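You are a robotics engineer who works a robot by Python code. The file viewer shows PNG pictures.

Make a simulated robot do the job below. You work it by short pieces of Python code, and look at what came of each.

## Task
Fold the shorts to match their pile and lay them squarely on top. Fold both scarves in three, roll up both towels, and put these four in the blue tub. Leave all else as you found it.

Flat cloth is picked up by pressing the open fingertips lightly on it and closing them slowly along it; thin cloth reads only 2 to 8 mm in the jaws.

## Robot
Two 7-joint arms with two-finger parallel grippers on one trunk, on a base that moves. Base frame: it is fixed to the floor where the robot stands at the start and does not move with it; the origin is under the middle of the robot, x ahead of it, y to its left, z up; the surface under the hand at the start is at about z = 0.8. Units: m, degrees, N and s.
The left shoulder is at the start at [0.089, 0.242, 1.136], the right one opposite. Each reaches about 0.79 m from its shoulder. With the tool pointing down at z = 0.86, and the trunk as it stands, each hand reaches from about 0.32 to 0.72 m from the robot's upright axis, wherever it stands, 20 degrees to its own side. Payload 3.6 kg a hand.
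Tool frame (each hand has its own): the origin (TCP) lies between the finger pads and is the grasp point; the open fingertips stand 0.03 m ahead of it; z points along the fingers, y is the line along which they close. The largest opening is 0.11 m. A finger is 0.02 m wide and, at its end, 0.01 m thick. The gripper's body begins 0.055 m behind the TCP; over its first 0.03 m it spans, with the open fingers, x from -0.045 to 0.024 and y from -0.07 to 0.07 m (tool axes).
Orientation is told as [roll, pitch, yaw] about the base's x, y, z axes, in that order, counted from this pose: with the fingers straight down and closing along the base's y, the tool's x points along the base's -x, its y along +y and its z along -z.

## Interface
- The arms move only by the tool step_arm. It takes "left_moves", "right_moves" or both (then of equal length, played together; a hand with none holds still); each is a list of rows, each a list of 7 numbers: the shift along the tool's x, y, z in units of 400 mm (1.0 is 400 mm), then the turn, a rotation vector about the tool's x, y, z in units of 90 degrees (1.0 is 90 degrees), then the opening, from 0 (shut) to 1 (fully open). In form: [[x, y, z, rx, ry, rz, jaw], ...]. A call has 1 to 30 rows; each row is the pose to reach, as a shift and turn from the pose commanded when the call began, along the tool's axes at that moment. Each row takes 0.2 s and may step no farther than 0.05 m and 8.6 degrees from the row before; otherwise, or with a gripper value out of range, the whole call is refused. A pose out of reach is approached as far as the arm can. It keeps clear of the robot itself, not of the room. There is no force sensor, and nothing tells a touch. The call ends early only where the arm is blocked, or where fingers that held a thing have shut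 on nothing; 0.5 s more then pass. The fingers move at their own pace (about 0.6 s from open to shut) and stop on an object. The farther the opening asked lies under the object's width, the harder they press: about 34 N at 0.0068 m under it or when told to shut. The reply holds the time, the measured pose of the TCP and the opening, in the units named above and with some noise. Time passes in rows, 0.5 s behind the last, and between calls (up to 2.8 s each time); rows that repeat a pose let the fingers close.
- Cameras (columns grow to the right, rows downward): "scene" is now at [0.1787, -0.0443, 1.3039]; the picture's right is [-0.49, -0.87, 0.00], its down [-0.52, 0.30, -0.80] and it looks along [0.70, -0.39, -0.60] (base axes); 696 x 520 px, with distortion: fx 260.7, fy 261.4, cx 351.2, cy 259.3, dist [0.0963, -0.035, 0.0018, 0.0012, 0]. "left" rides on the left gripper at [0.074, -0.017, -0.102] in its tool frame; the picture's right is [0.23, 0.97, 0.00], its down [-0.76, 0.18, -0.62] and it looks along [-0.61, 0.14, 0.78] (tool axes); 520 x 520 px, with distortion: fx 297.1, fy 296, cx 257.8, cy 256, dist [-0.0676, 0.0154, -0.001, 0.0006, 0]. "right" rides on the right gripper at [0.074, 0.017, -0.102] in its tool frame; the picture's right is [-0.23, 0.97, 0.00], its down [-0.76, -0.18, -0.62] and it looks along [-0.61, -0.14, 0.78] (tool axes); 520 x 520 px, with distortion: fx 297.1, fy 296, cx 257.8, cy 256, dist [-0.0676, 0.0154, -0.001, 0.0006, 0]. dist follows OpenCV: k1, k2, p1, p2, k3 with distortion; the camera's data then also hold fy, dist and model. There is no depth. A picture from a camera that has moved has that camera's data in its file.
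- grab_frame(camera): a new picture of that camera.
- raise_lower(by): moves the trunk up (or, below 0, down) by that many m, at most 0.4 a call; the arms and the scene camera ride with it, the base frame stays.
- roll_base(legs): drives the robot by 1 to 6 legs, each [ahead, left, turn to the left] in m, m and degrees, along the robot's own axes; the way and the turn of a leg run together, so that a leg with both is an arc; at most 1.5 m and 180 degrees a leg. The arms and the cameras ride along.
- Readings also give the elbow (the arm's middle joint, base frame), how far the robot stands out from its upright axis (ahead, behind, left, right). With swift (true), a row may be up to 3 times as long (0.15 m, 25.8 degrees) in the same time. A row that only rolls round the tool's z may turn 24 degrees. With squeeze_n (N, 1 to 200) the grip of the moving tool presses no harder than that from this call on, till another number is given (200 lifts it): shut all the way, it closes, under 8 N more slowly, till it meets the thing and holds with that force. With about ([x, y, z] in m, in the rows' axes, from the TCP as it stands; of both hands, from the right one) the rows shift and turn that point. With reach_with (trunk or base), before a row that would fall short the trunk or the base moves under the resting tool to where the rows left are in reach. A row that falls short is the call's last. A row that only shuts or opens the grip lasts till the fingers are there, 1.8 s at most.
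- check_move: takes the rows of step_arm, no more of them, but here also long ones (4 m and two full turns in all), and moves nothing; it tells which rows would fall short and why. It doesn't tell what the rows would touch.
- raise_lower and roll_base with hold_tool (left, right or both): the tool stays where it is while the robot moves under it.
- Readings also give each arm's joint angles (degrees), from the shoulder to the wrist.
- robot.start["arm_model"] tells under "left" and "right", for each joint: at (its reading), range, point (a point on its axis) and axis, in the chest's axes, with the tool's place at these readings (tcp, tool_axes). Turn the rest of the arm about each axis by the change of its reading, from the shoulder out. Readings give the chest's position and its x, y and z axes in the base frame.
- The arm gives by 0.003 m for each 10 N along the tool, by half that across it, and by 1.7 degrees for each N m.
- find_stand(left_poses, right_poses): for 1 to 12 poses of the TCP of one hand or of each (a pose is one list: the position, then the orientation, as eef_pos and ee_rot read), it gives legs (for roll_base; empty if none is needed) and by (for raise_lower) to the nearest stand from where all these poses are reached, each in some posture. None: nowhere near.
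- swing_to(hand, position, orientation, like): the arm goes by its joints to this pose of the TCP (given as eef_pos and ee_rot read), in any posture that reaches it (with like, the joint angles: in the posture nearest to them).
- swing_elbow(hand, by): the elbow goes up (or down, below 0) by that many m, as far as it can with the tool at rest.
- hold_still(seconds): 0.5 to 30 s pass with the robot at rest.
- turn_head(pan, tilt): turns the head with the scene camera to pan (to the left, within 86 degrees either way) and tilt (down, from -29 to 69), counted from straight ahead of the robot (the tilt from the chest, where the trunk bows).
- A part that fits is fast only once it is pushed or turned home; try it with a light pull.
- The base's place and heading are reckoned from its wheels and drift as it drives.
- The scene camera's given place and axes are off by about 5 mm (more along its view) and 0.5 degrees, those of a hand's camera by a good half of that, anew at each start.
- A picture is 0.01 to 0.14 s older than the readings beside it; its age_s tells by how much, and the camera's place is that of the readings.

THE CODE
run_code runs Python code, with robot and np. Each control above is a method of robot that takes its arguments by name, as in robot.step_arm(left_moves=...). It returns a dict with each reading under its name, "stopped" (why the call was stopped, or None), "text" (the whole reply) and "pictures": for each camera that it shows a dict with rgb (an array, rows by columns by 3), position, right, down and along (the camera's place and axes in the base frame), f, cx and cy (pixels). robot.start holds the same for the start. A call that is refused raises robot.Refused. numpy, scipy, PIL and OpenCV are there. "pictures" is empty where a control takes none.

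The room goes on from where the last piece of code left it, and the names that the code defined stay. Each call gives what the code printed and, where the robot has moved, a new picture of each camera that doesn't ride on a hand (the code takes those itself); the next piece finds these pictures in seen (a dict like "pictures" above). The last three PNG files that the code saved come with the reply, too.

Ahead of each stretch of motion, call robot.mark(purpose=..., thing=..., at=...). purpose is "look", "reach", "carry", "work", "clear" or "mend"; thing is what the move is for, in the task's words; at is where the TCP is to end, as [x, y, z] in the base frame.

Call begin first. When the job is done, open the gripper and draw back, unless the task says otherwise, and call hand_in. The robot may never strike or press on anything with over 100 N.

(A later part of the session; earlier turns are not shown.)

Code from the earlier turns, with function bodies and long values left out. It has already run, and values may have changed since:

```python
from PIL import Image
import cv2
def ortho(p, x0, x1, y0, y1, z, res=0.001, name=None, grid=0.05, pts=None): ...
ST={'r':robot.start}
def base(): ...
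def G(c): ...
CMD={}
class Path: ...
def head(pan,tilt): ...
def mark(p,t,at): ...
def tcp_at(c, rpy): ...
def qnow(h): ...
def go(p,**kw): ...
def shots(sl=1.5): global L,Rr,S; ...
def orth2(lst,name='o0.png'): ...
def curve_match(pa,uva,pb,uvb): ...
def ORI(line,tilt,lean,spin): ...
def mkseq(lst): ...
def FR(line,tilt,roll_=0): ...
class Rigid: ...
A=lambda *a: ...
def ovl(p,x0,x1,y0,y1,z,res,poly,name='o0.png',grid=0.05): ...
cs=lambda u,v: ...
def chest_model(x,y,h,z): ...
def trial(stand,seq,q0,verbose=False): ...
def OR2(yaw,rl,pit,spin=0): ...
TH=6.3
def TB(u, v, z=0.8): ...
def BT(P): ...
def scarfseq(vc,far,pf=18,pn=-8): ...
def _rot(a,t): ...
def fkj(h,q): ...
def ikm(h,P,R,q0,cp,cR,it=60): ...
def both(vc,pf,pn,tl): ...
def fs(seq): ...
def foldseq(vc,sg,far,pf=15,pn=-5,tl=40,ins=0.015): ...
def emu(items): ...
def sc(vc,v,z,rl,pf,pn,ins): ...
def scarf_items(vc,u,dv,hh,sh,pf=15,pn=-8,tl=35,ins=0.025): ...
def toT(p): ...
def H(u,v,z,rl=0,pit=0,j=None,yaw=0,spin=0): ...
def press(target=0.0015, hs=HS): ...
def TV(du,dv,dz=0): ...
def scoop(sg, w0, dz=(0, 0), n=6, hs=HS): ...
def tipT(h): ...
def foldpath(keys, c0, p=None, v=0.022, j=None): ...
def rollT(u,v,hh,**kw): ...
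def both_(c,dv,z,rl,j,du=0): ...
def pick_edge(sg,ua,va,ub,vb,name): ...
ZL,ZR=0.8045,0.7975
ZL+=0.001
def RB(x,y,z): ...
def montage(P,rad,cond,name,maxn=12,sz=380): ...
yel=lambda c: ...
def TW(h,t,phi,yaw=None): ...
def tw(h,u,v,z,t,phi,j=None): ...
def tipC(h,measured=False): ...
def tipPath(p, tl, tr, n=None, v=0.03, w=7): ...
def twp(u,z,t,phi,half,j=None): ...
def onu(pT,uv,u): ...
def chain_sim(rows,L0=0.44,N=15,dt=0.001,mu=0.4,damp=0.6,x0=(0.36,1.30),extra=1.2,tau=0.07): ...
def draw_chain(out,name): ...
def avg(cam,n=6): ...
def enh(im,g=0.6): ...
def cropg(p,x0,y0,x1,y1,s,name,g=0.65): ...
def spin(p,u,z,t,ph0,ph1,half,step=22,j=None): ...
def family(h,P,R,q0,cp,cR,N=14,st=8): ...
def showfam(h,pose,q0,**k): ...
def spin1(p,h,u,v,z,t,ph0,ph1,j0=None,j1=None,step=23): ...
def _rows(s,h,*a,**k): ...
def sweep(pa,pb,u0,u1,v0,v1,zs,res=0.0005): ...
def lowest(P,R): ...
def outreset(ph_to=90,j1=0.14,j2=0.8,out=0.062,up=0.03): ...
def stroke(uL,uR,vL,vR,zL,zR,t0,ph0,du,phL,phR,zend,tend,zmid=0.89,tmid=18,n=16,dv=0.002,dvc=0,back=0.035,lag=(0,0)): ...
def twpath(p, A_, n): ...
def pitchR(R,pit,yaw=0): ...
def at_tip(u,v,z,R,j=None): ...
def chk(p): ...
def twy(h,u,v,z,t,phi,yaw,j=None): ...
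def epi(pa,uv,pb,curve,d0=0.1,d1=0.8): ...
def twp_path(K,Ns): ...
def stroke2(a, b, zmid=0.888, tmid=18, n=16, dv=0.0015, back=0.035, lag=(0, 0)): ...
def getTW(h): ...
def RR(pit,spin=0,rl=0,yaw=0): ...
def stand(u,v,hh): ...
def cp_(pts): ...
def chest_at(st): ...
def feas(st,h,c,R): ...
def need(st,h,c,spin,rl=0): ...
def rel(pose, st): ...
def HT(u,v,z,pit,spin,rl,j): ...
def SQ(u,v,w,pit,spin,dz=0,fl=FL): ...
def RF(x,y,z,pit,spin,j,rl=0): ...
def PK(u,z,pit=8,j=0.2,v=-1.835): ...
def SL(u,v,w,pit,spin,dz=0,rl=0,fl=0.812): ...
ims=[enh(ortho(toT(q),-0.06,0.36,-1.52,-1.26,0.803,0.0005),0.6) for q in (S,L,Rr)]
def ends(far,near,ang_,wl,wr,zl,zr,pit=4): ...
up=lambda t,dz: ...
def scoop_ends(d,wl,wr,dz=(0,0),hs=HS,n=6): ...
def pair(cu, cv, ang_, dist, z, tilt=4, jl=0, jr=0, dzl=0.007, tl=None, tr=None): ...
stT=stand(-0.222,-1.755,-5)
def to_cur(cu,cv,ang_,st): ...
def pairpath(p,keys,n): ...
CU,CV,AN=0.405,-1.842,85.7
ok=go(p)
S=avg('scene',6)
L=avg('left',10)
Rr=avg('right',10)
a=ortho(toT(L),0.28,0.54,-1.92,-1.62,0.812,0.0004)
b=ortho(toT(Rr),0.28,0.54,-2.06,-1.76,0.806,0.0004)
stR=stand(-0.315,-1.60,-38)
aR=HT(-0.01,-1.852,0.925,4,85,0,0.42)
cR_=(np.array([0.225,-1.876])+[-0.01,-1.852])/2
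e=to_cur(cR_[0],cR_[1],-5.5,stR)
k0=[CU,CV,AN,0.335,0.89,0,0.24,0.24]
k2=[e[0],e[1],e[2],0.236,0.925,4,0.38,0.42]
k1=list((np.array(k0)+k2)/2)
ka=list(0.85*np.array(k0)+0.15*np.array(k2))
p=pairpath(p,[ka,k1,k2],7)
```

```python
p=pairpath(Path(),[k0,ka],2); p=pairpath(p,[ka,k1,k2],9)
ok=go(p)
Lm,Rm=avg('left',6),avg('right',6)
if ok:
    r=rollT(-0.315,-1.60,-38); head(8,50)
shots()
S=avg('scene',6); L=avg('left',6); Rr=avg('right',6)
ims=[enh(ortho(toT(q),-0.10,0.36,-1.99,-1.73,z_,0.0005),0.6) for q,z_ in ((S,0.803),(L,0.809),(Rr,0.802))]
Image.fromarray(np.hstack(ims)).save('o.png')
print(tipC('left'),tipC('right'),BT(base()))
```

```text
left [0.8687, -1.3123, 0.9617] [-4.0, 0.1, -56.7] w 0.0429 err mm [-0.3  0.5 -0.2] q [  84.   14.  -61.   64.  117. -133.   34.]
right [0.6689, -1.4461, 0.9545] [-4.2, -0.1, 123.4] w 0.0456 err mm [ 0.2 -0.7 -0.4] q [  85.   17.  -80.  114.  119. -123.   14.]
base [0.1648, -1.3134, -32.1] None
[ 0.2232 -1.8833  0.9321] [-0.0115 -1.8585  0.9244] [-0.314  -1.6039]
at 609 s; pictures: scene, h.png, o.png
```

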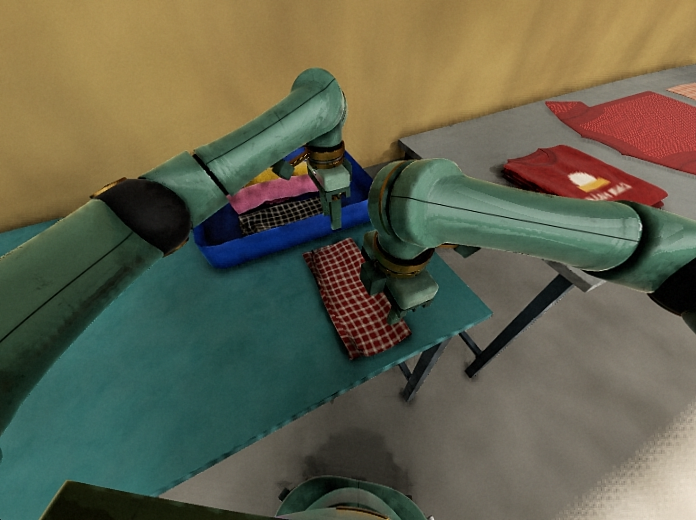

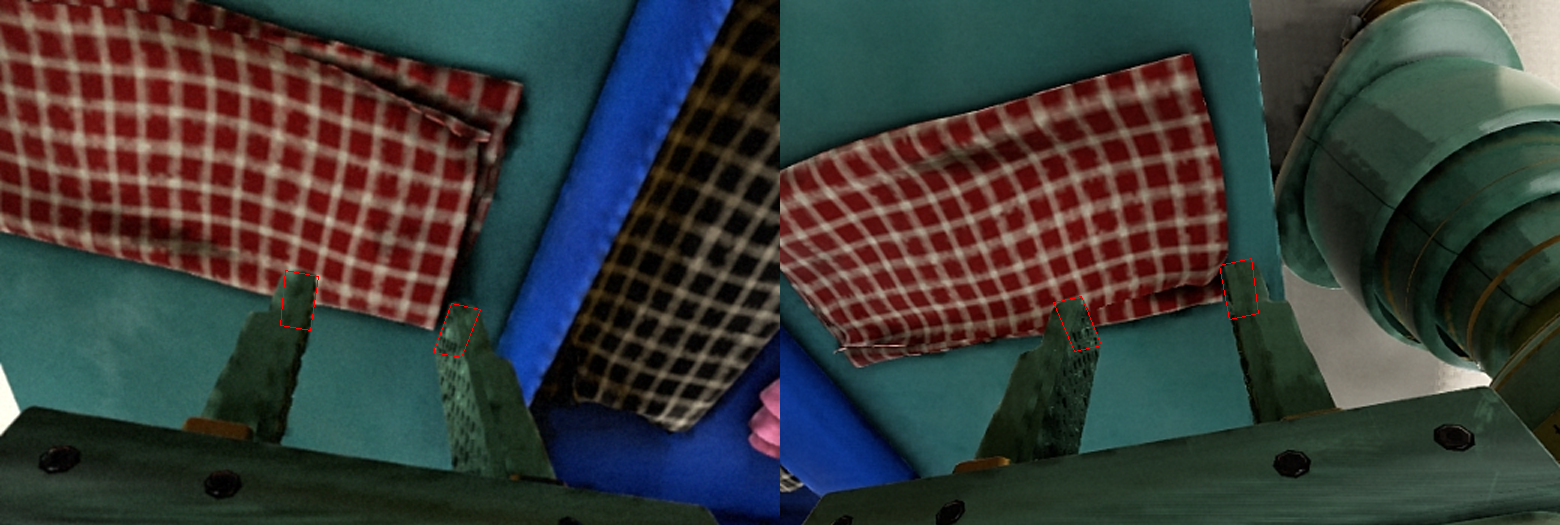

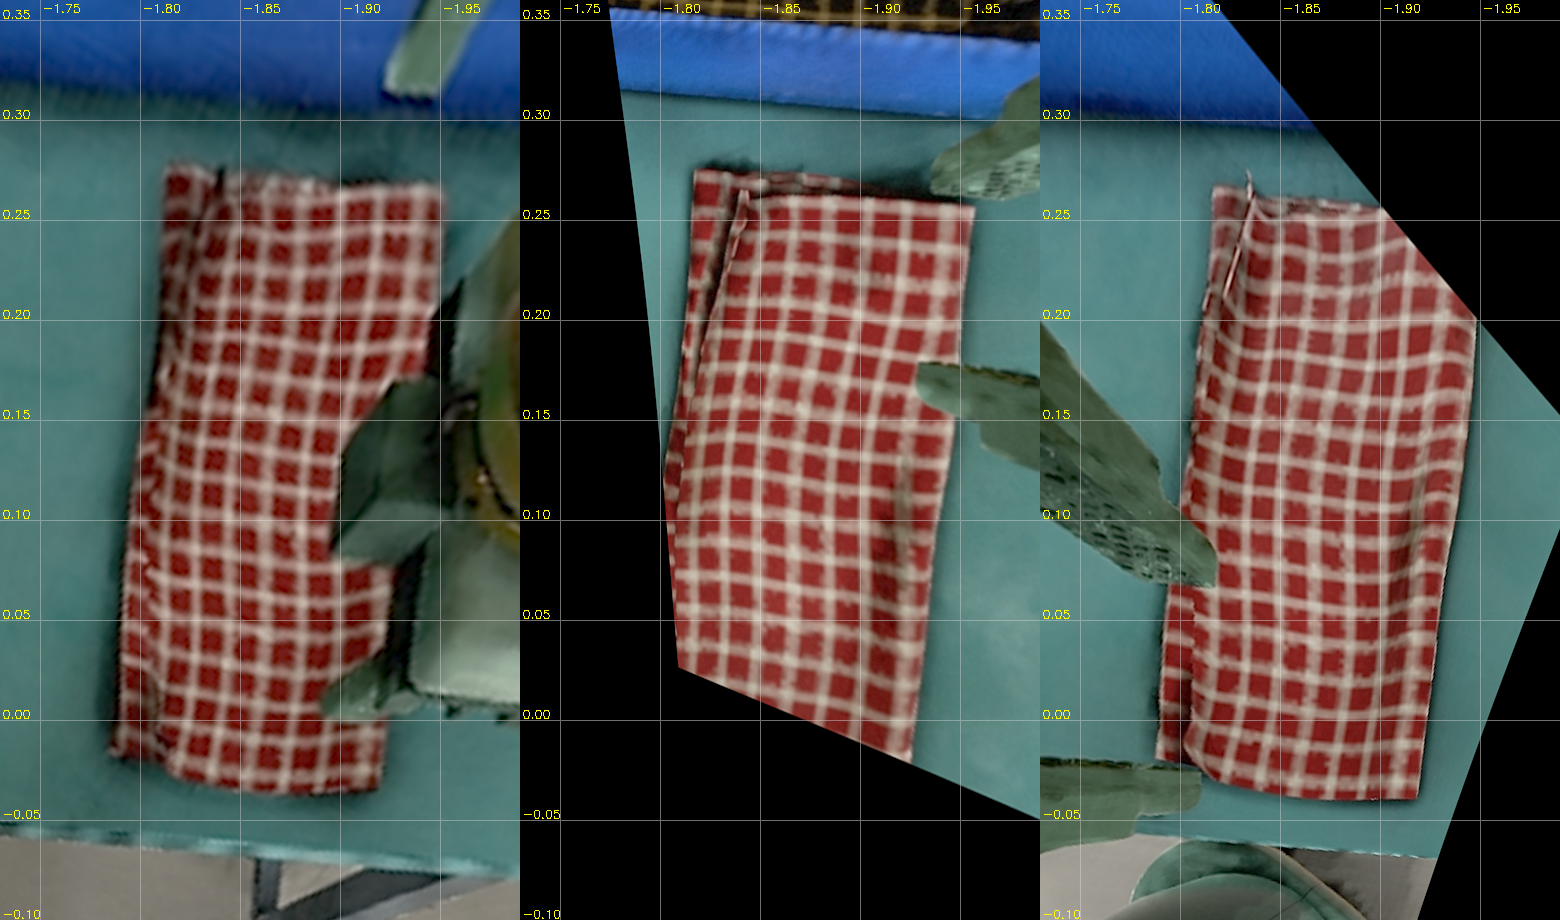

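```python
tl_,tr_,dirB=ends((0.230,-1.883),(-0.038,-1.853),-6.3,0.044,0.046,ZL,ZR)
mark('reach','red scarf (folded)',tr_[0])
p=Path().to(l=up(tl_,0.07),r=up(tr_,0.012),rvia=[tr_[0]+[0,0,0.05]],v=0.028).to(r=tr_,n=2)
ok=go(p)
shots()
Rr=avg('right',3); cropg(Rr,130,60,420,300,4,'r.png',0.6)
```

```text
left [0.7199, -1.5311, 0.9045] [-4.0, 0.1, -89.8] w 0.0429 err mm [0.6 0.3 0.1] q [  77.   14.  -61.   65.  108. -126.   30.]
right [0.4844, -1.5311, 0.8294] [-3.9, -0.1, 90.4] w 0.0456 err mm [-0.1 -0.1  2. ] q [  66.   18.  -82.  109.   94. -116.    3.]
at 611 s; pictures: scene, h.png, r.png
```

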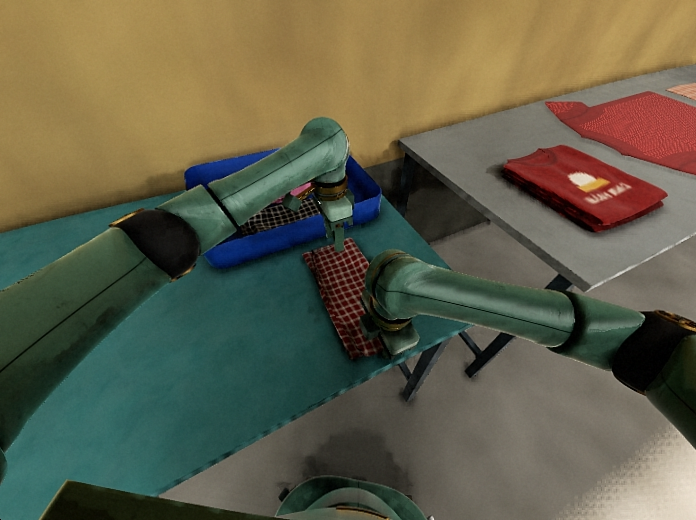

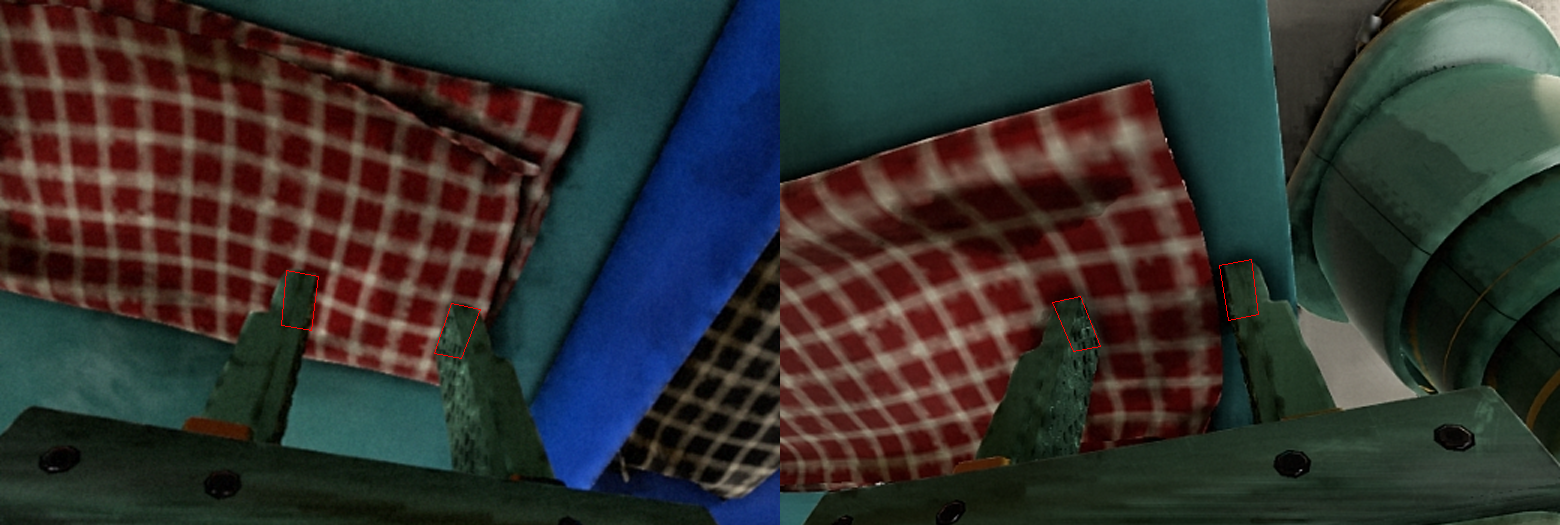

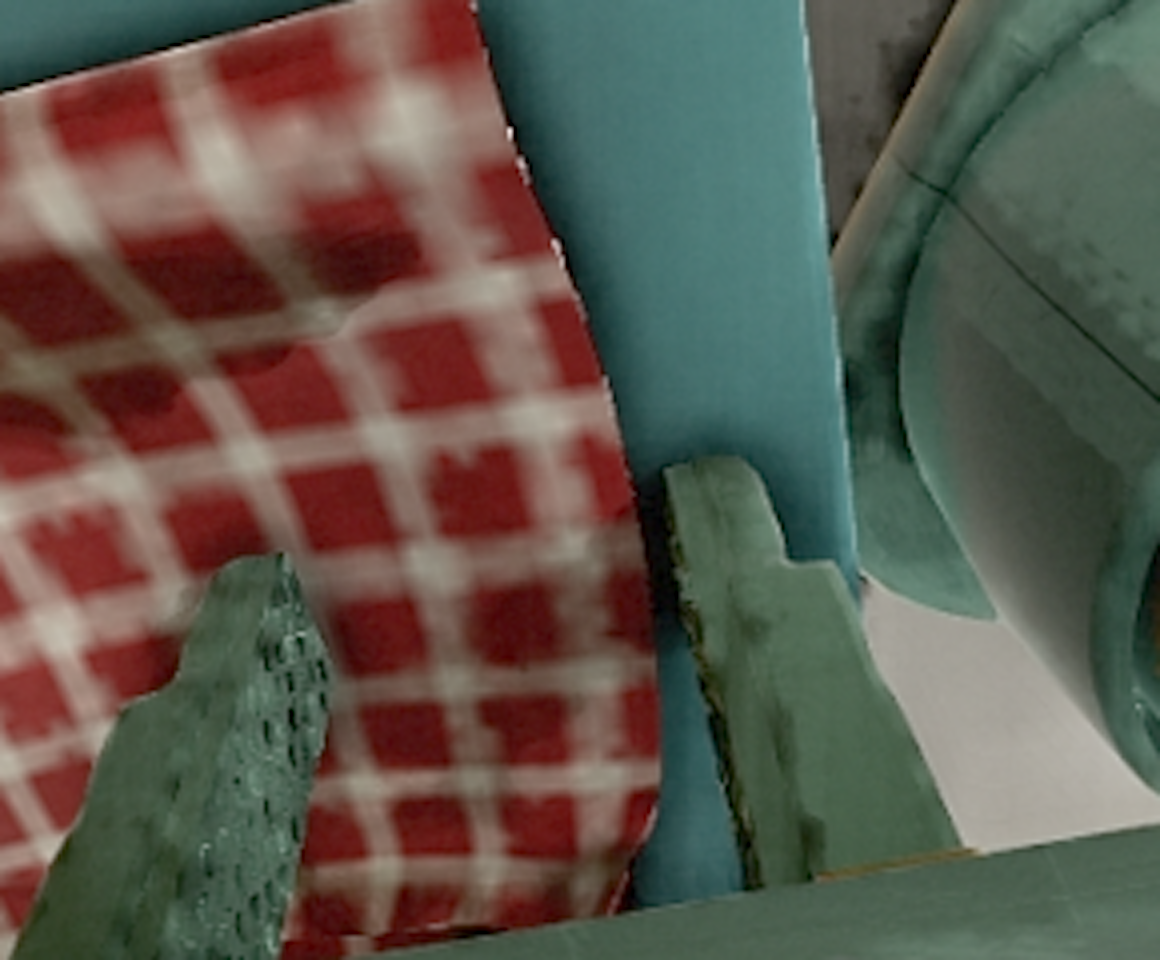

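```python
def scoop2(h,w0,ang_,p=None,n=7,dz=0.0,tmax=10):
    p=p or Path(); P,R,_=CMD[h]; sg=1 if h=='left' else -1
    d=TV(np.cos(np.radians(ang_)),np.sin(np.radians(ang_)),0)
    yo=np.sign(R[:,1]@d)*sg  # tool y direction that points outward
    inner=P+R@np.array([0,-yo*w0/2,0.03])
    for i in range(1,n+1):
        w=w0+(0.006-w0)*i/n; t=min(tmax,np.degrees(np.arcsin((w0+0.01)*np.sin(np.radians(4))/(w+0.01))))
        Rn=OR2(TH+ang_,0,-sg*t,-90*sg)
        p.to(**{h[0]:(inner+[0,0,dz*i/n]-Rn@np.array([0,-yo*w/2,0.03]),Rn,w/0.11)},n=1)
    q=p.last(h); p.to(**{h[0]:(q[0]+[0,0,0.0005],q[1],0)},n=1).to(**{h[0]:(q[0]+[0,0,0.0005],q[1],0)},n=1)
    return p
p=scoop2('right',0.046,-6.3)
print([np.round(BT(q[0]+q[1][:,2]*0.03),4).tolist()+[round((q[0]+q[1][:,2]*0.03)[2],4)] for q in p.p['right']])
ok=go(p)
print(ST['r']['right_width'])
if ok:
    q=CMD['right']
    mark('carry','red scarf (folded)',q[0]-dirB*0.042+[0,0,0.014])
    p=Path().to(r=(q[0]-dirB*0.004+[0,0,0.010],q[1],0),n=2).to(r=(q[0]-dirB*0.042+[0,0,0.014],q[1],0),n=4)
    ok=go(p)
shots()
S=avg('scene',6); L=avg('left',6); Rr=avg('right',6)
ims=[enh(ortho(toT(q),-0.10,0.36,-1.99,-1.73,z_,0.0005),0.6) for q,z_ in ((S,0.803),(L,0.809),(Rr,0.802))]
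Image.fromarray(np.hstack(ims)).save('o.png'); cropg(Rr,130,60,420,300,4,'r.png',0.6)
```

```text
[[-0.0153, -1.8555, np.float64(0.7975)], [-0.0124, -1.8558, np.float64(0.7976)], [-0.0096, -1.8561, np.float64(0.7977)], [-0.0067, -1.8565, np.float64(0.7977)], [-0.0039, -1.8568, np.float64(0.7979)], [-0.001, -1.8571, np.float64(0.7981)], [0.0017, -1.8574, np.float64(0.7986)], [0.0017, -1.8574, np.float64(0.7991)], [0.0017, -1.8574, np.float64(0.7991)]]
right [0.5018, -1.5308, 0.8289] [-10.1, -0.1, 90.2] w 0.0027 err mm [0.5 0.2 0.3] q [  64.   18.  -81.  109.   86. -112.    0.]
0.0027
right [0.4594, -1.5307, 0.8429] [-10.0, 0.2, 90.1] w 0.0027 err mm [0.1 0.3 0.3] q [  64.   22.  -83.  120.   89. -117.    9.]
at 615 s; pictures: scene, h.png, o.png, r.png
```

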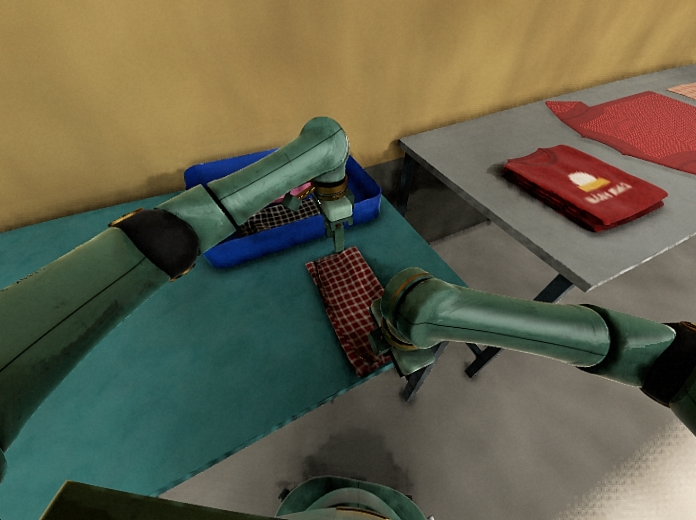

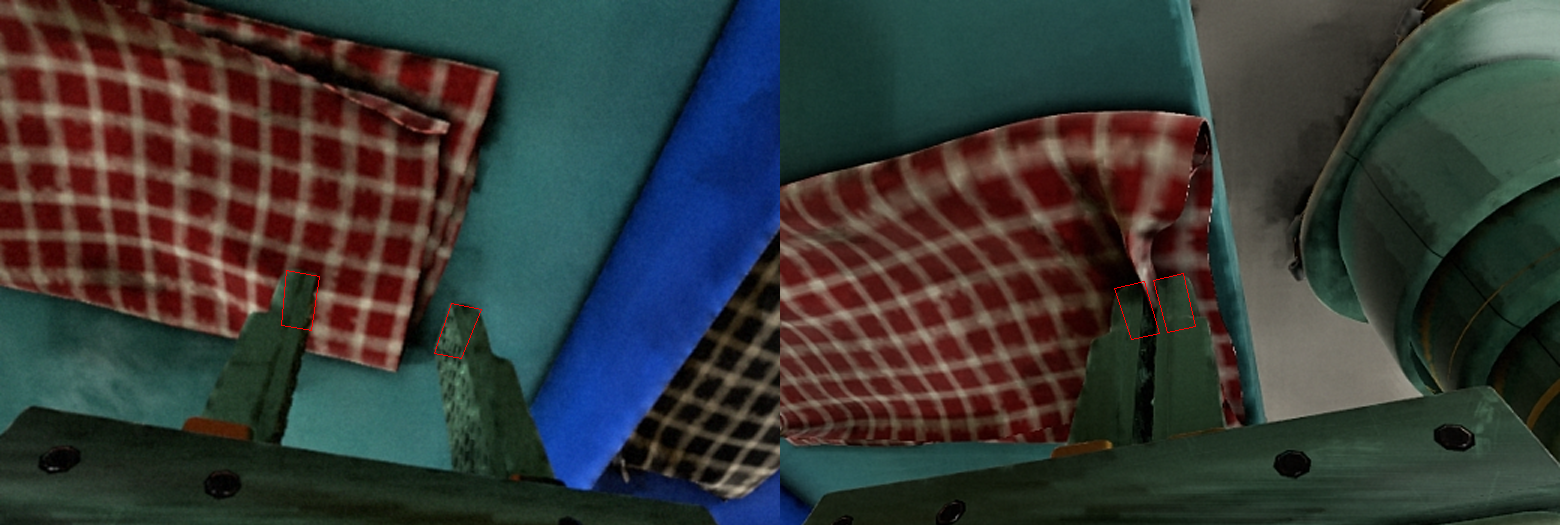

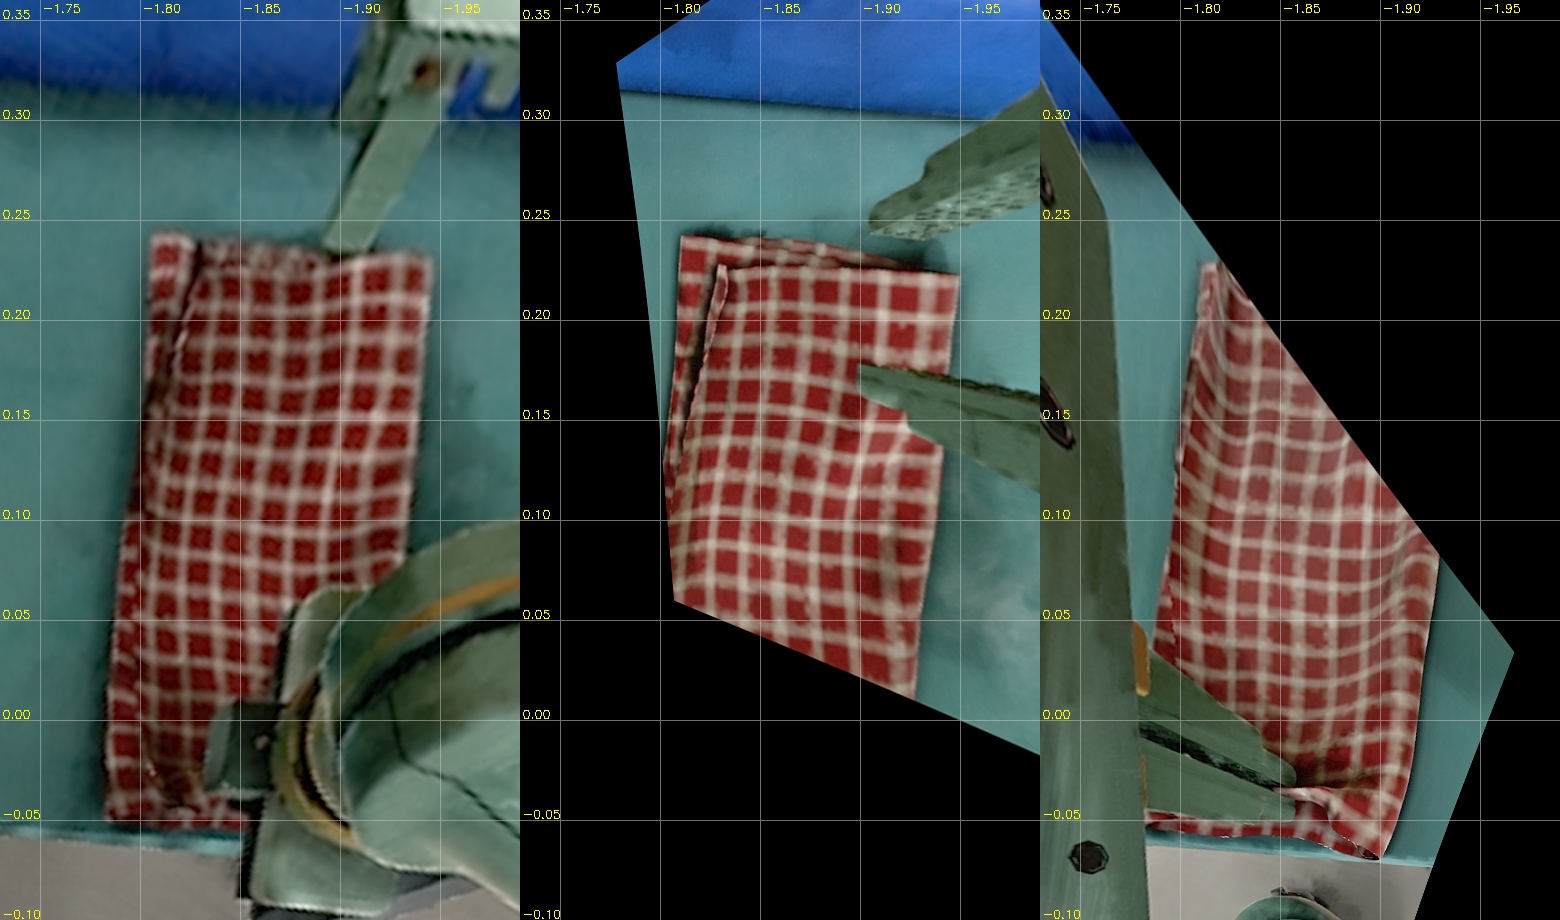

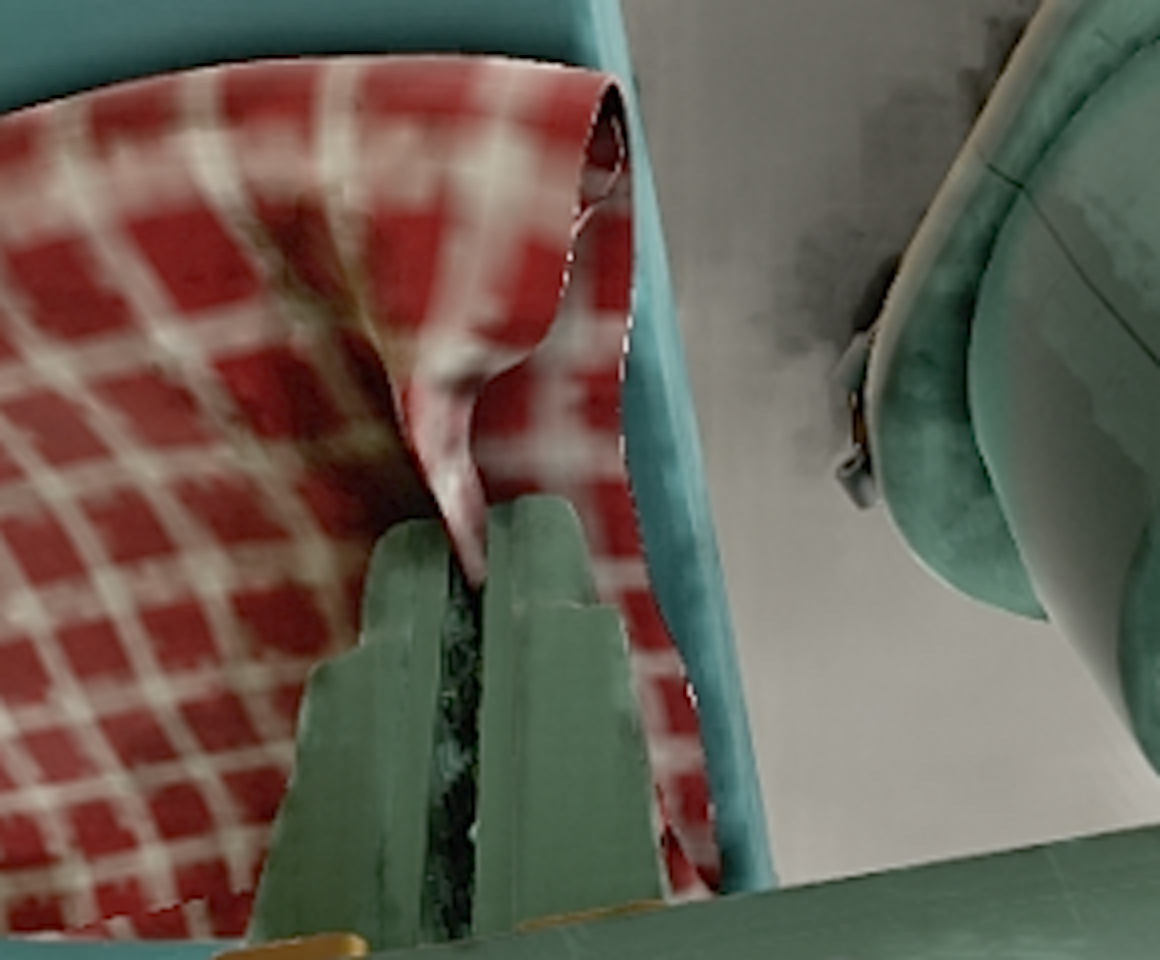

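```python
tl_,_,dirB=ends((0.2355,-1.877),(-0.038,-1.853),-6.3,0.046,0.046,ZL+0.0005,ZR)
mark('reach','red scarf (folded)',tl_[0])
p=Path().to(l=up(tl_,0.012),lvia=[tl_[0]+[0,0,0.04]],v=0.025).to(l=tl_,n=2)
ok=go(p)
Lq=avg('left',3)
if ok:
    ok=go(scoop2('left',0.046,-6.3))
if ok:
    cB=(tipC('left')+tipC('right'))/2; D=np.linalg.norm((tipC('left')-tipC('right'))[:2]); print(cB,D)
    mark('carry','red scarf (folded) to the blue tub',TB(0.42,-1.72,0.85))
    p=Path().to(**pair(cB[0],cB[1],-5.5,D-0.012,0.825,10),n=2).to(**pair(cB[0],cB[1],-5.5,0.19,0.845,10),n=3)
    ok=go(p)
shots()
L=avg('left',6); Rr=avg('right',6)
cropg(L,130,40,420,300,4,'l.png',0.55); cropg(Rr,130,40,420,300,4,'r.png',0.55)
```

```text
left [0.7232, -1.5246, 0.8379] [-3.8, 0.0, -90.1] w 0.0456 err mm [0.1 0.2 3. ] q [  70.   13.  -61.   61.   97. -116.   20.]
left [0.7068, -1.5244, 0.8373] [-9.7, 0.1, -90.1] w 0.0059 err mm [0.5 0.4 1.2] q [  70.   13.  -60.   60.  104. -119.   21.]
[ 0.0779 -1.8627  0.8098] 0.2365829826426176
left [0.683, -1.5262, 0.8818] [-9.9, -0.3, -89.4] w 0.0021 err mm [-0.   0.3  0.3] q [  73.   16.  -62.   70.  113. -125.   34.]
right [0.4827, -1.5287, 0.8749] [-10.0, 0.2, 90.6] w 0.0027 err mm [0.1 0.6 0.4] q [  70.   19.  -81.  117.   96. -119.    9.]
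at 626 s; pictures: scene, h.png, l.png, r.png
```

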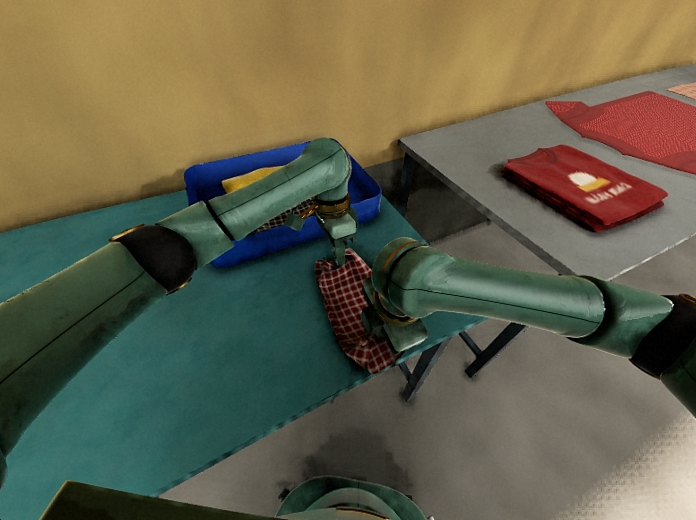

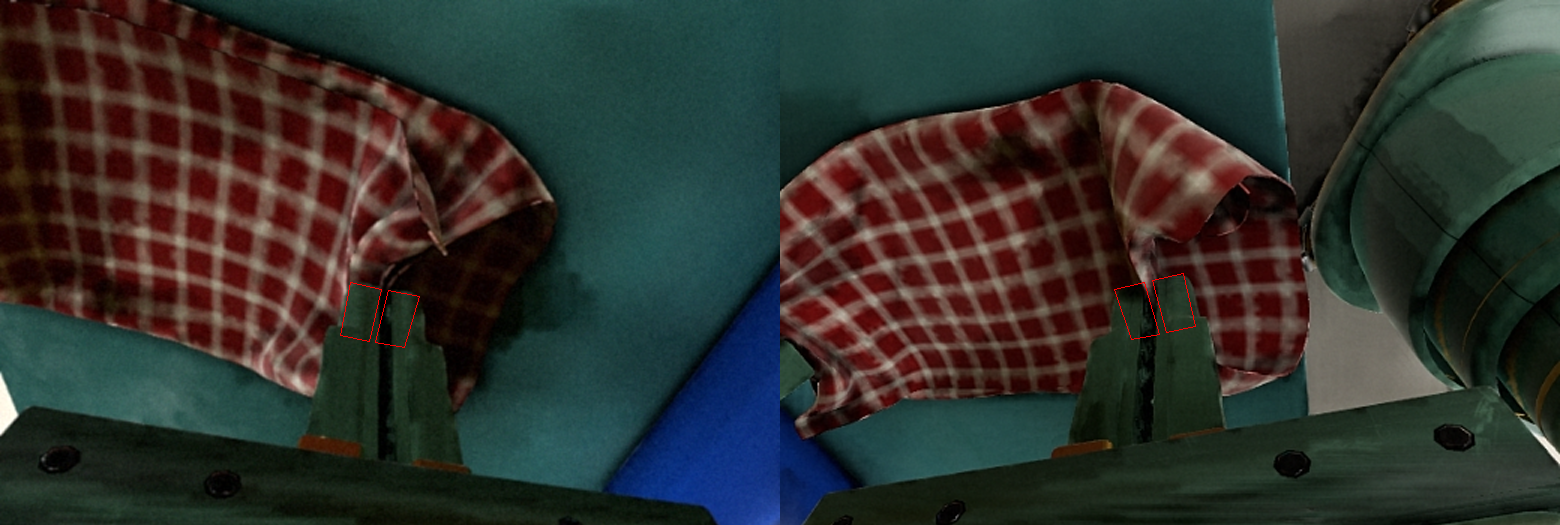

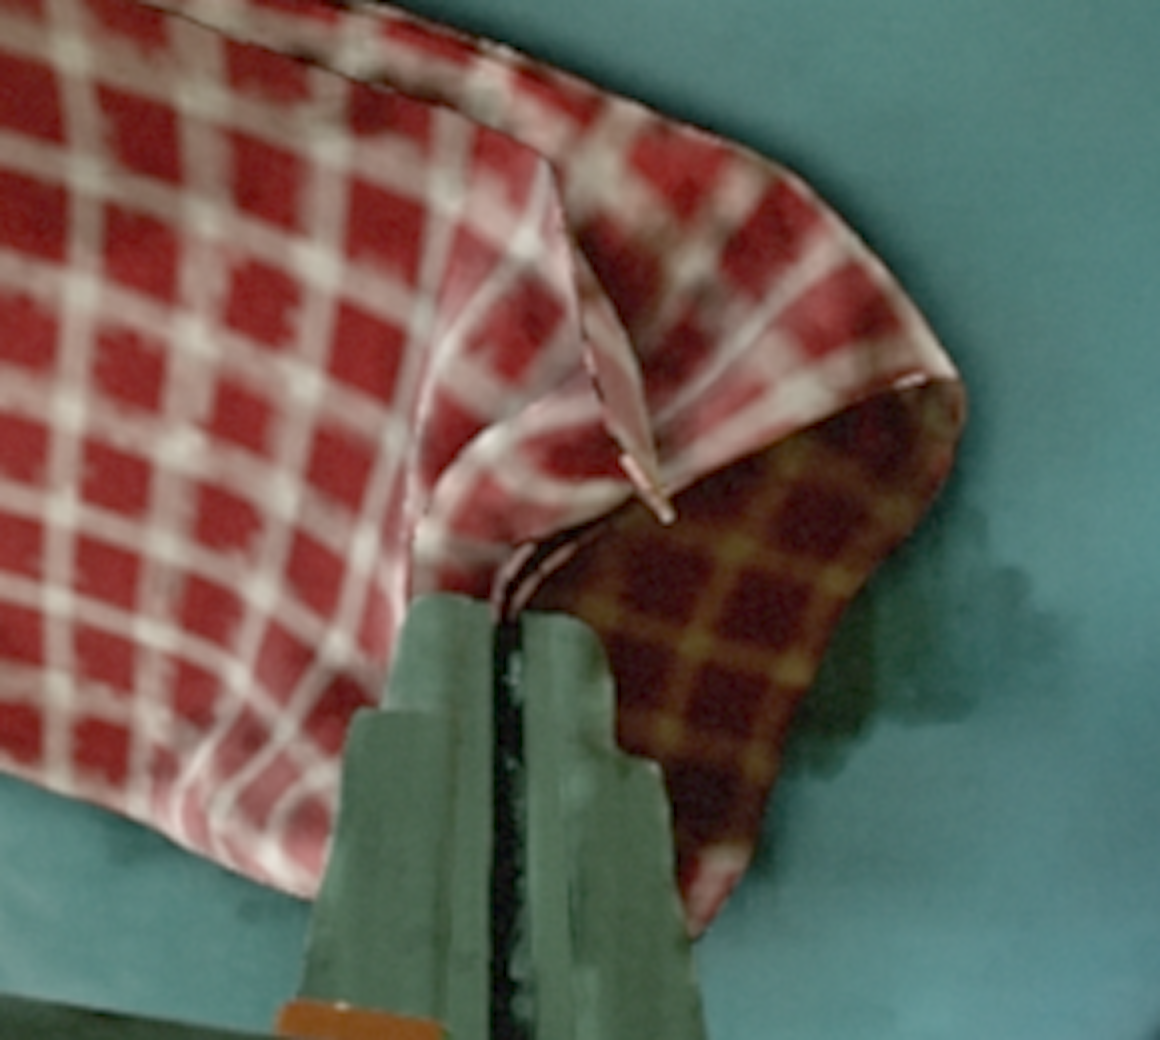

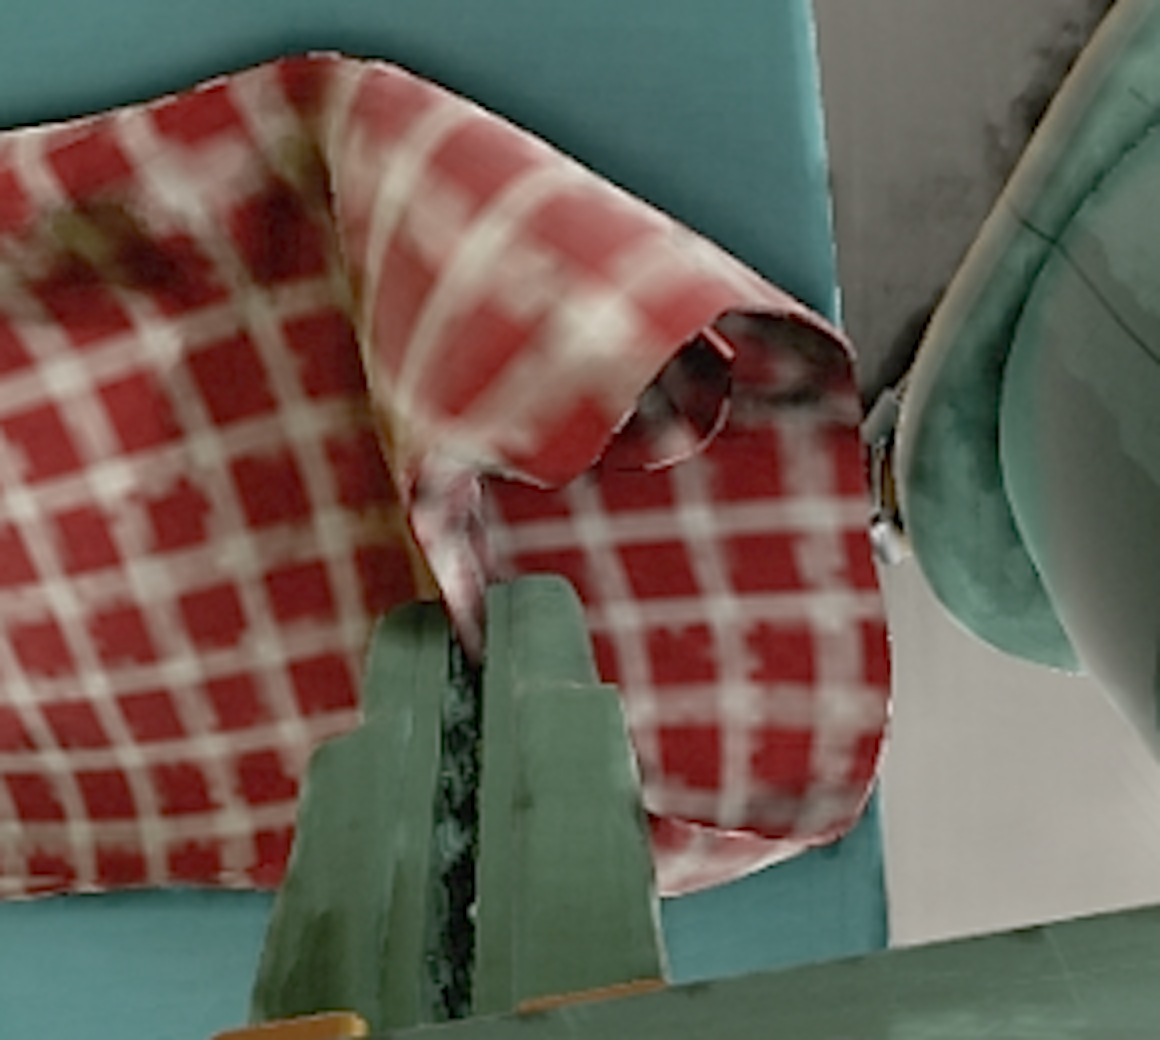

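```python
e=to_cur(0.40,-1.845,86,stT); print(e)
p=Path().to(**pair(cB[0],cB[1],-5.5,0.155,0.865,10),n=2).to(**pair(cB[0],cB[1],-5.5,0.15,0.93,10),n=3)
k0=[cB[0],cB[1],-5.5,0.15,0.93,10]; k2=[e[0],e[1],e[2],0.15,1.01,10]; k1=list((np.array(k0)+k2)/2); k1[4]=1.0
p=pairpath(p,[k0,k1,k2],11)
print(chk(p))
ok=go(p)
if ok:
    r=rollT(-0.222,-1.755,-5); head(-2,46)
shots()
S=avg('scene',6); cropg(S,220,130,500,330,5,'s.png',0.55)
St=toT(S); a=ortho(St,0.2,0.78,-2.2,-1.5,0.80,0.001); b=ortho(St,0.2,0.78,-2.2,-1.5,0.878,0.001)
Image.fromarray(np.hstack([enh(a,0.55),enh(b,0.55)])).save('o.png')
print(tipC('left'),tipC('right'),BT(base()))
```

```text
(np.float64(0.155729745830754), np.float64(-2.021464696436934), np.float64(52.6))
every row is in reach
left [0.719, -1.6089, 1.0469] [-9.9, -0.2, -31.0] w 0.002 err mm [-0.  -0.4  0.4] q [ 100.    5.  -72.   47.  125. -119.   84.]
right [0.637, -1.7456, 1.0401] [-9.9, 0.1, 149.0] w 0.0027 err mm [0.8 0.2 0.6] q [  87.    8.  -43.   54.  115. -143.  -91.]
base [0.2734, -1.4516, 1.0] None
[ 0.4029 -1.7696  1.0175] [ 0.3926 -1.9183  1.0109] [-0.2214 -1.7528]
at 634 s; pictures: scene, h.png, s.png, o.png
```

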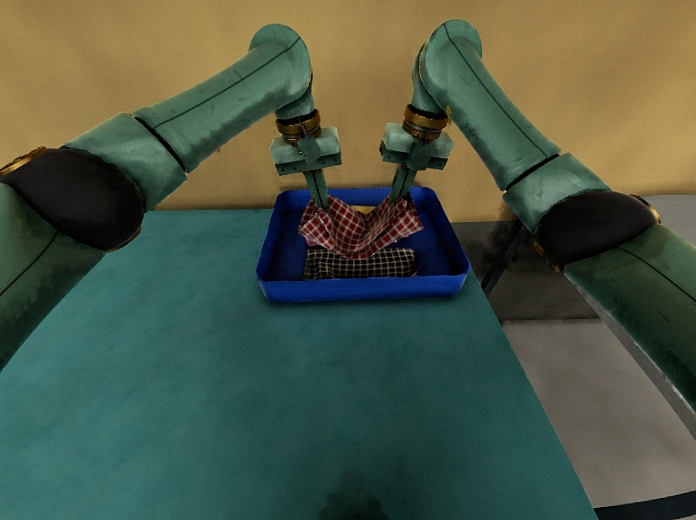

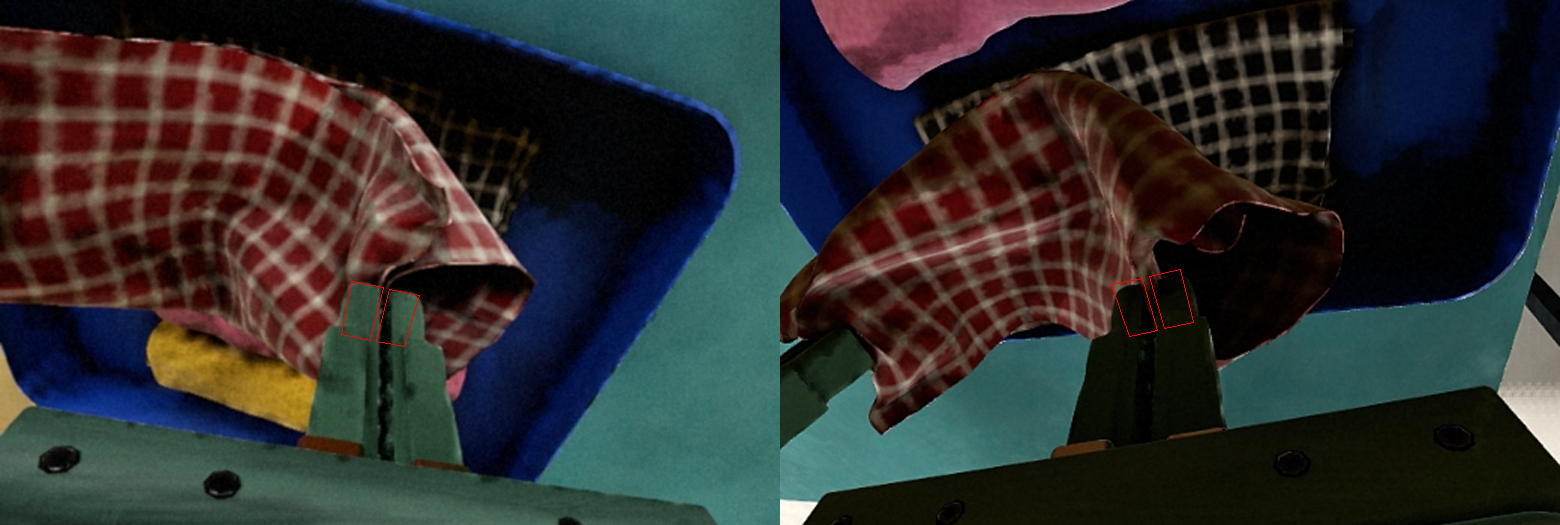

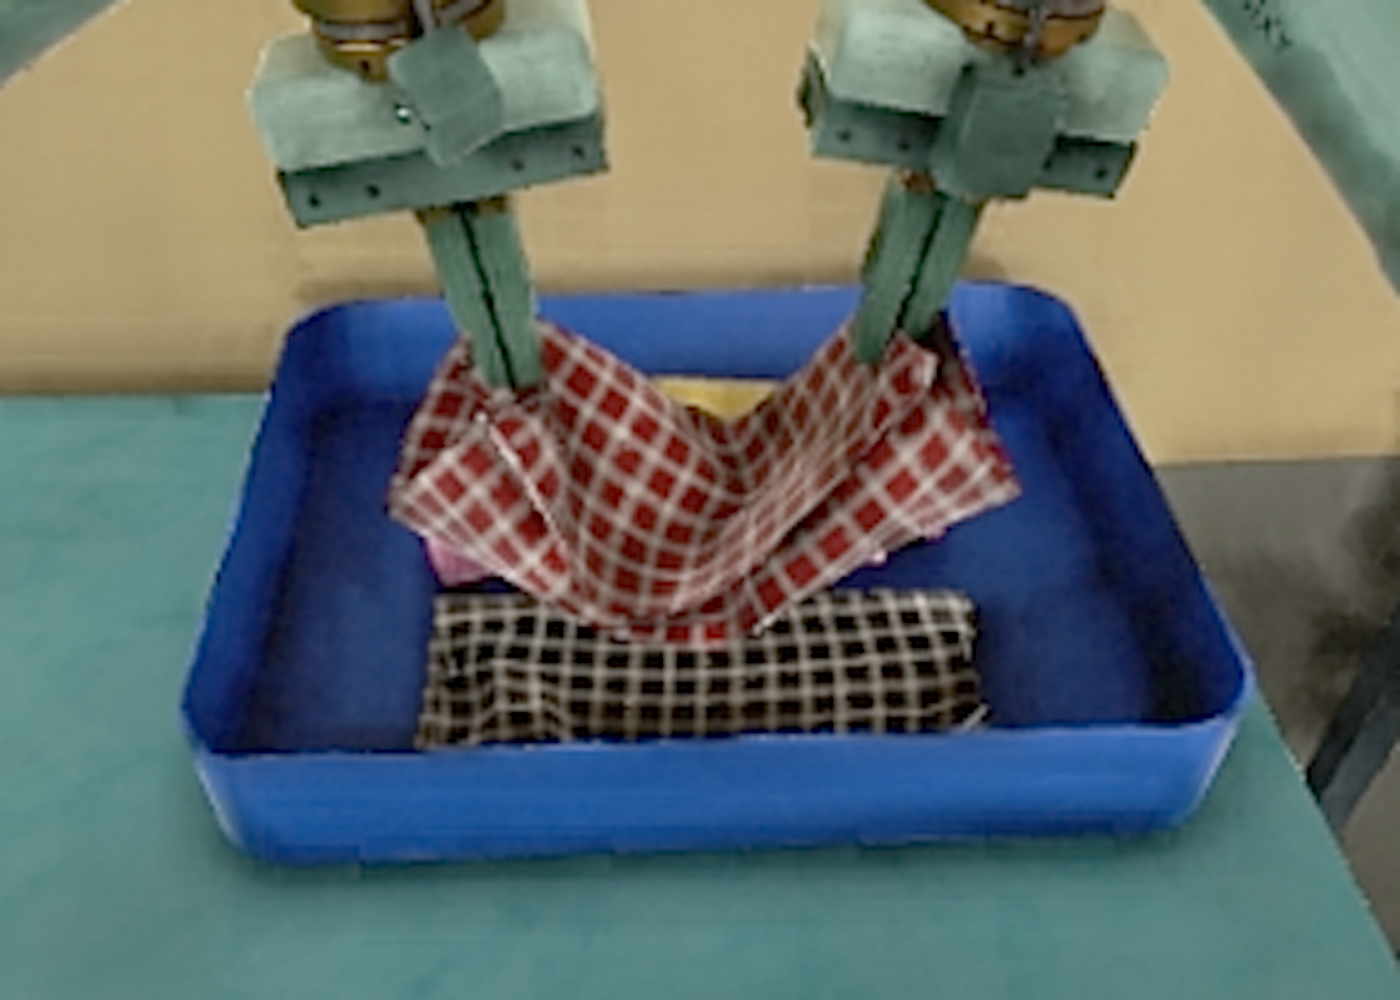

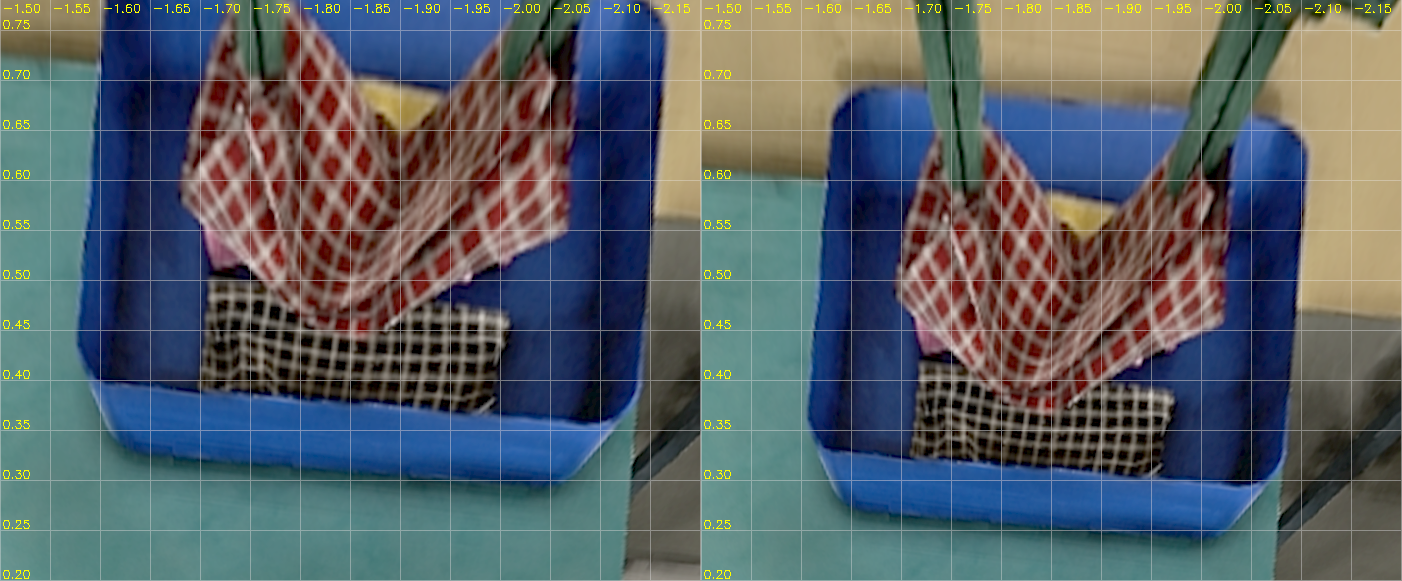

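```python
CU,CV,AN=0.401,-1.850,85.0; dz=0.006
c=(tipC('left')+tipC('right'))/2
p=pairpath(Path(),[[c[0],c[1],86,0.15,1.01,10],[CU,CV,AN,0.15,0.965,10],[CU,CV,AN,0.15,0.915+dz,10]],5)
p=pairpath(p,[[CU,CV,AN,0.15,0.915+dz,10],[CU,CV,AN,0.154,0.885+dz,10],[CU,CV,AN,0.172,0.862+dz,9],[CU,CV,AN,0.203,0.843+dz,7],[CU,CV,AN,0.229,0.828+dz,4]],10)
print(chk(p))
mark('carry','red scarf (folded) into the blue tub',p.p['left'][-1][0])
ok=go(p)
shots()
S=avg('scene',6); cropg(S,220,130,500,330,5,'s.png',0.55)
L=avg('left',10); Rr=avg('right',10)
a=enh(cv2.resize(L['rgb'][:310,:400].astype(np.float32),None,fx=2,fy=2,interpolation=cv2.INTER_CUBIC).clip(0,255),0.42)
b=enh(cv2.resize(Rr['rgb'][:310,:400].astype(np.float32),None,fx=2,fy=2,interpolation=cv2.INTER_CUBIC).clip(0,255),0.42)
Image.fromarray(np.hstack([a,b])).save('o.png')
```

```text
every row is in reach
left [0.9004, -1.3629, 0.8705] [-4.2, 0.2, 1.1] w 0.002 err mm [ 0.5  0.4 -0.4] q [  84.    4.  -75.   41.  104. -102.   67.]
right [0.9051, -1.5964, 0.8637] [-4.1, -0.2, -178.6] w 0.0026 err mm [-0.1 -0.  -0.2] q [  71.    9.  -43.   50.   86. -119. -115.]
at 637 s; pictures: scene, h.png, s.png, o.png
```

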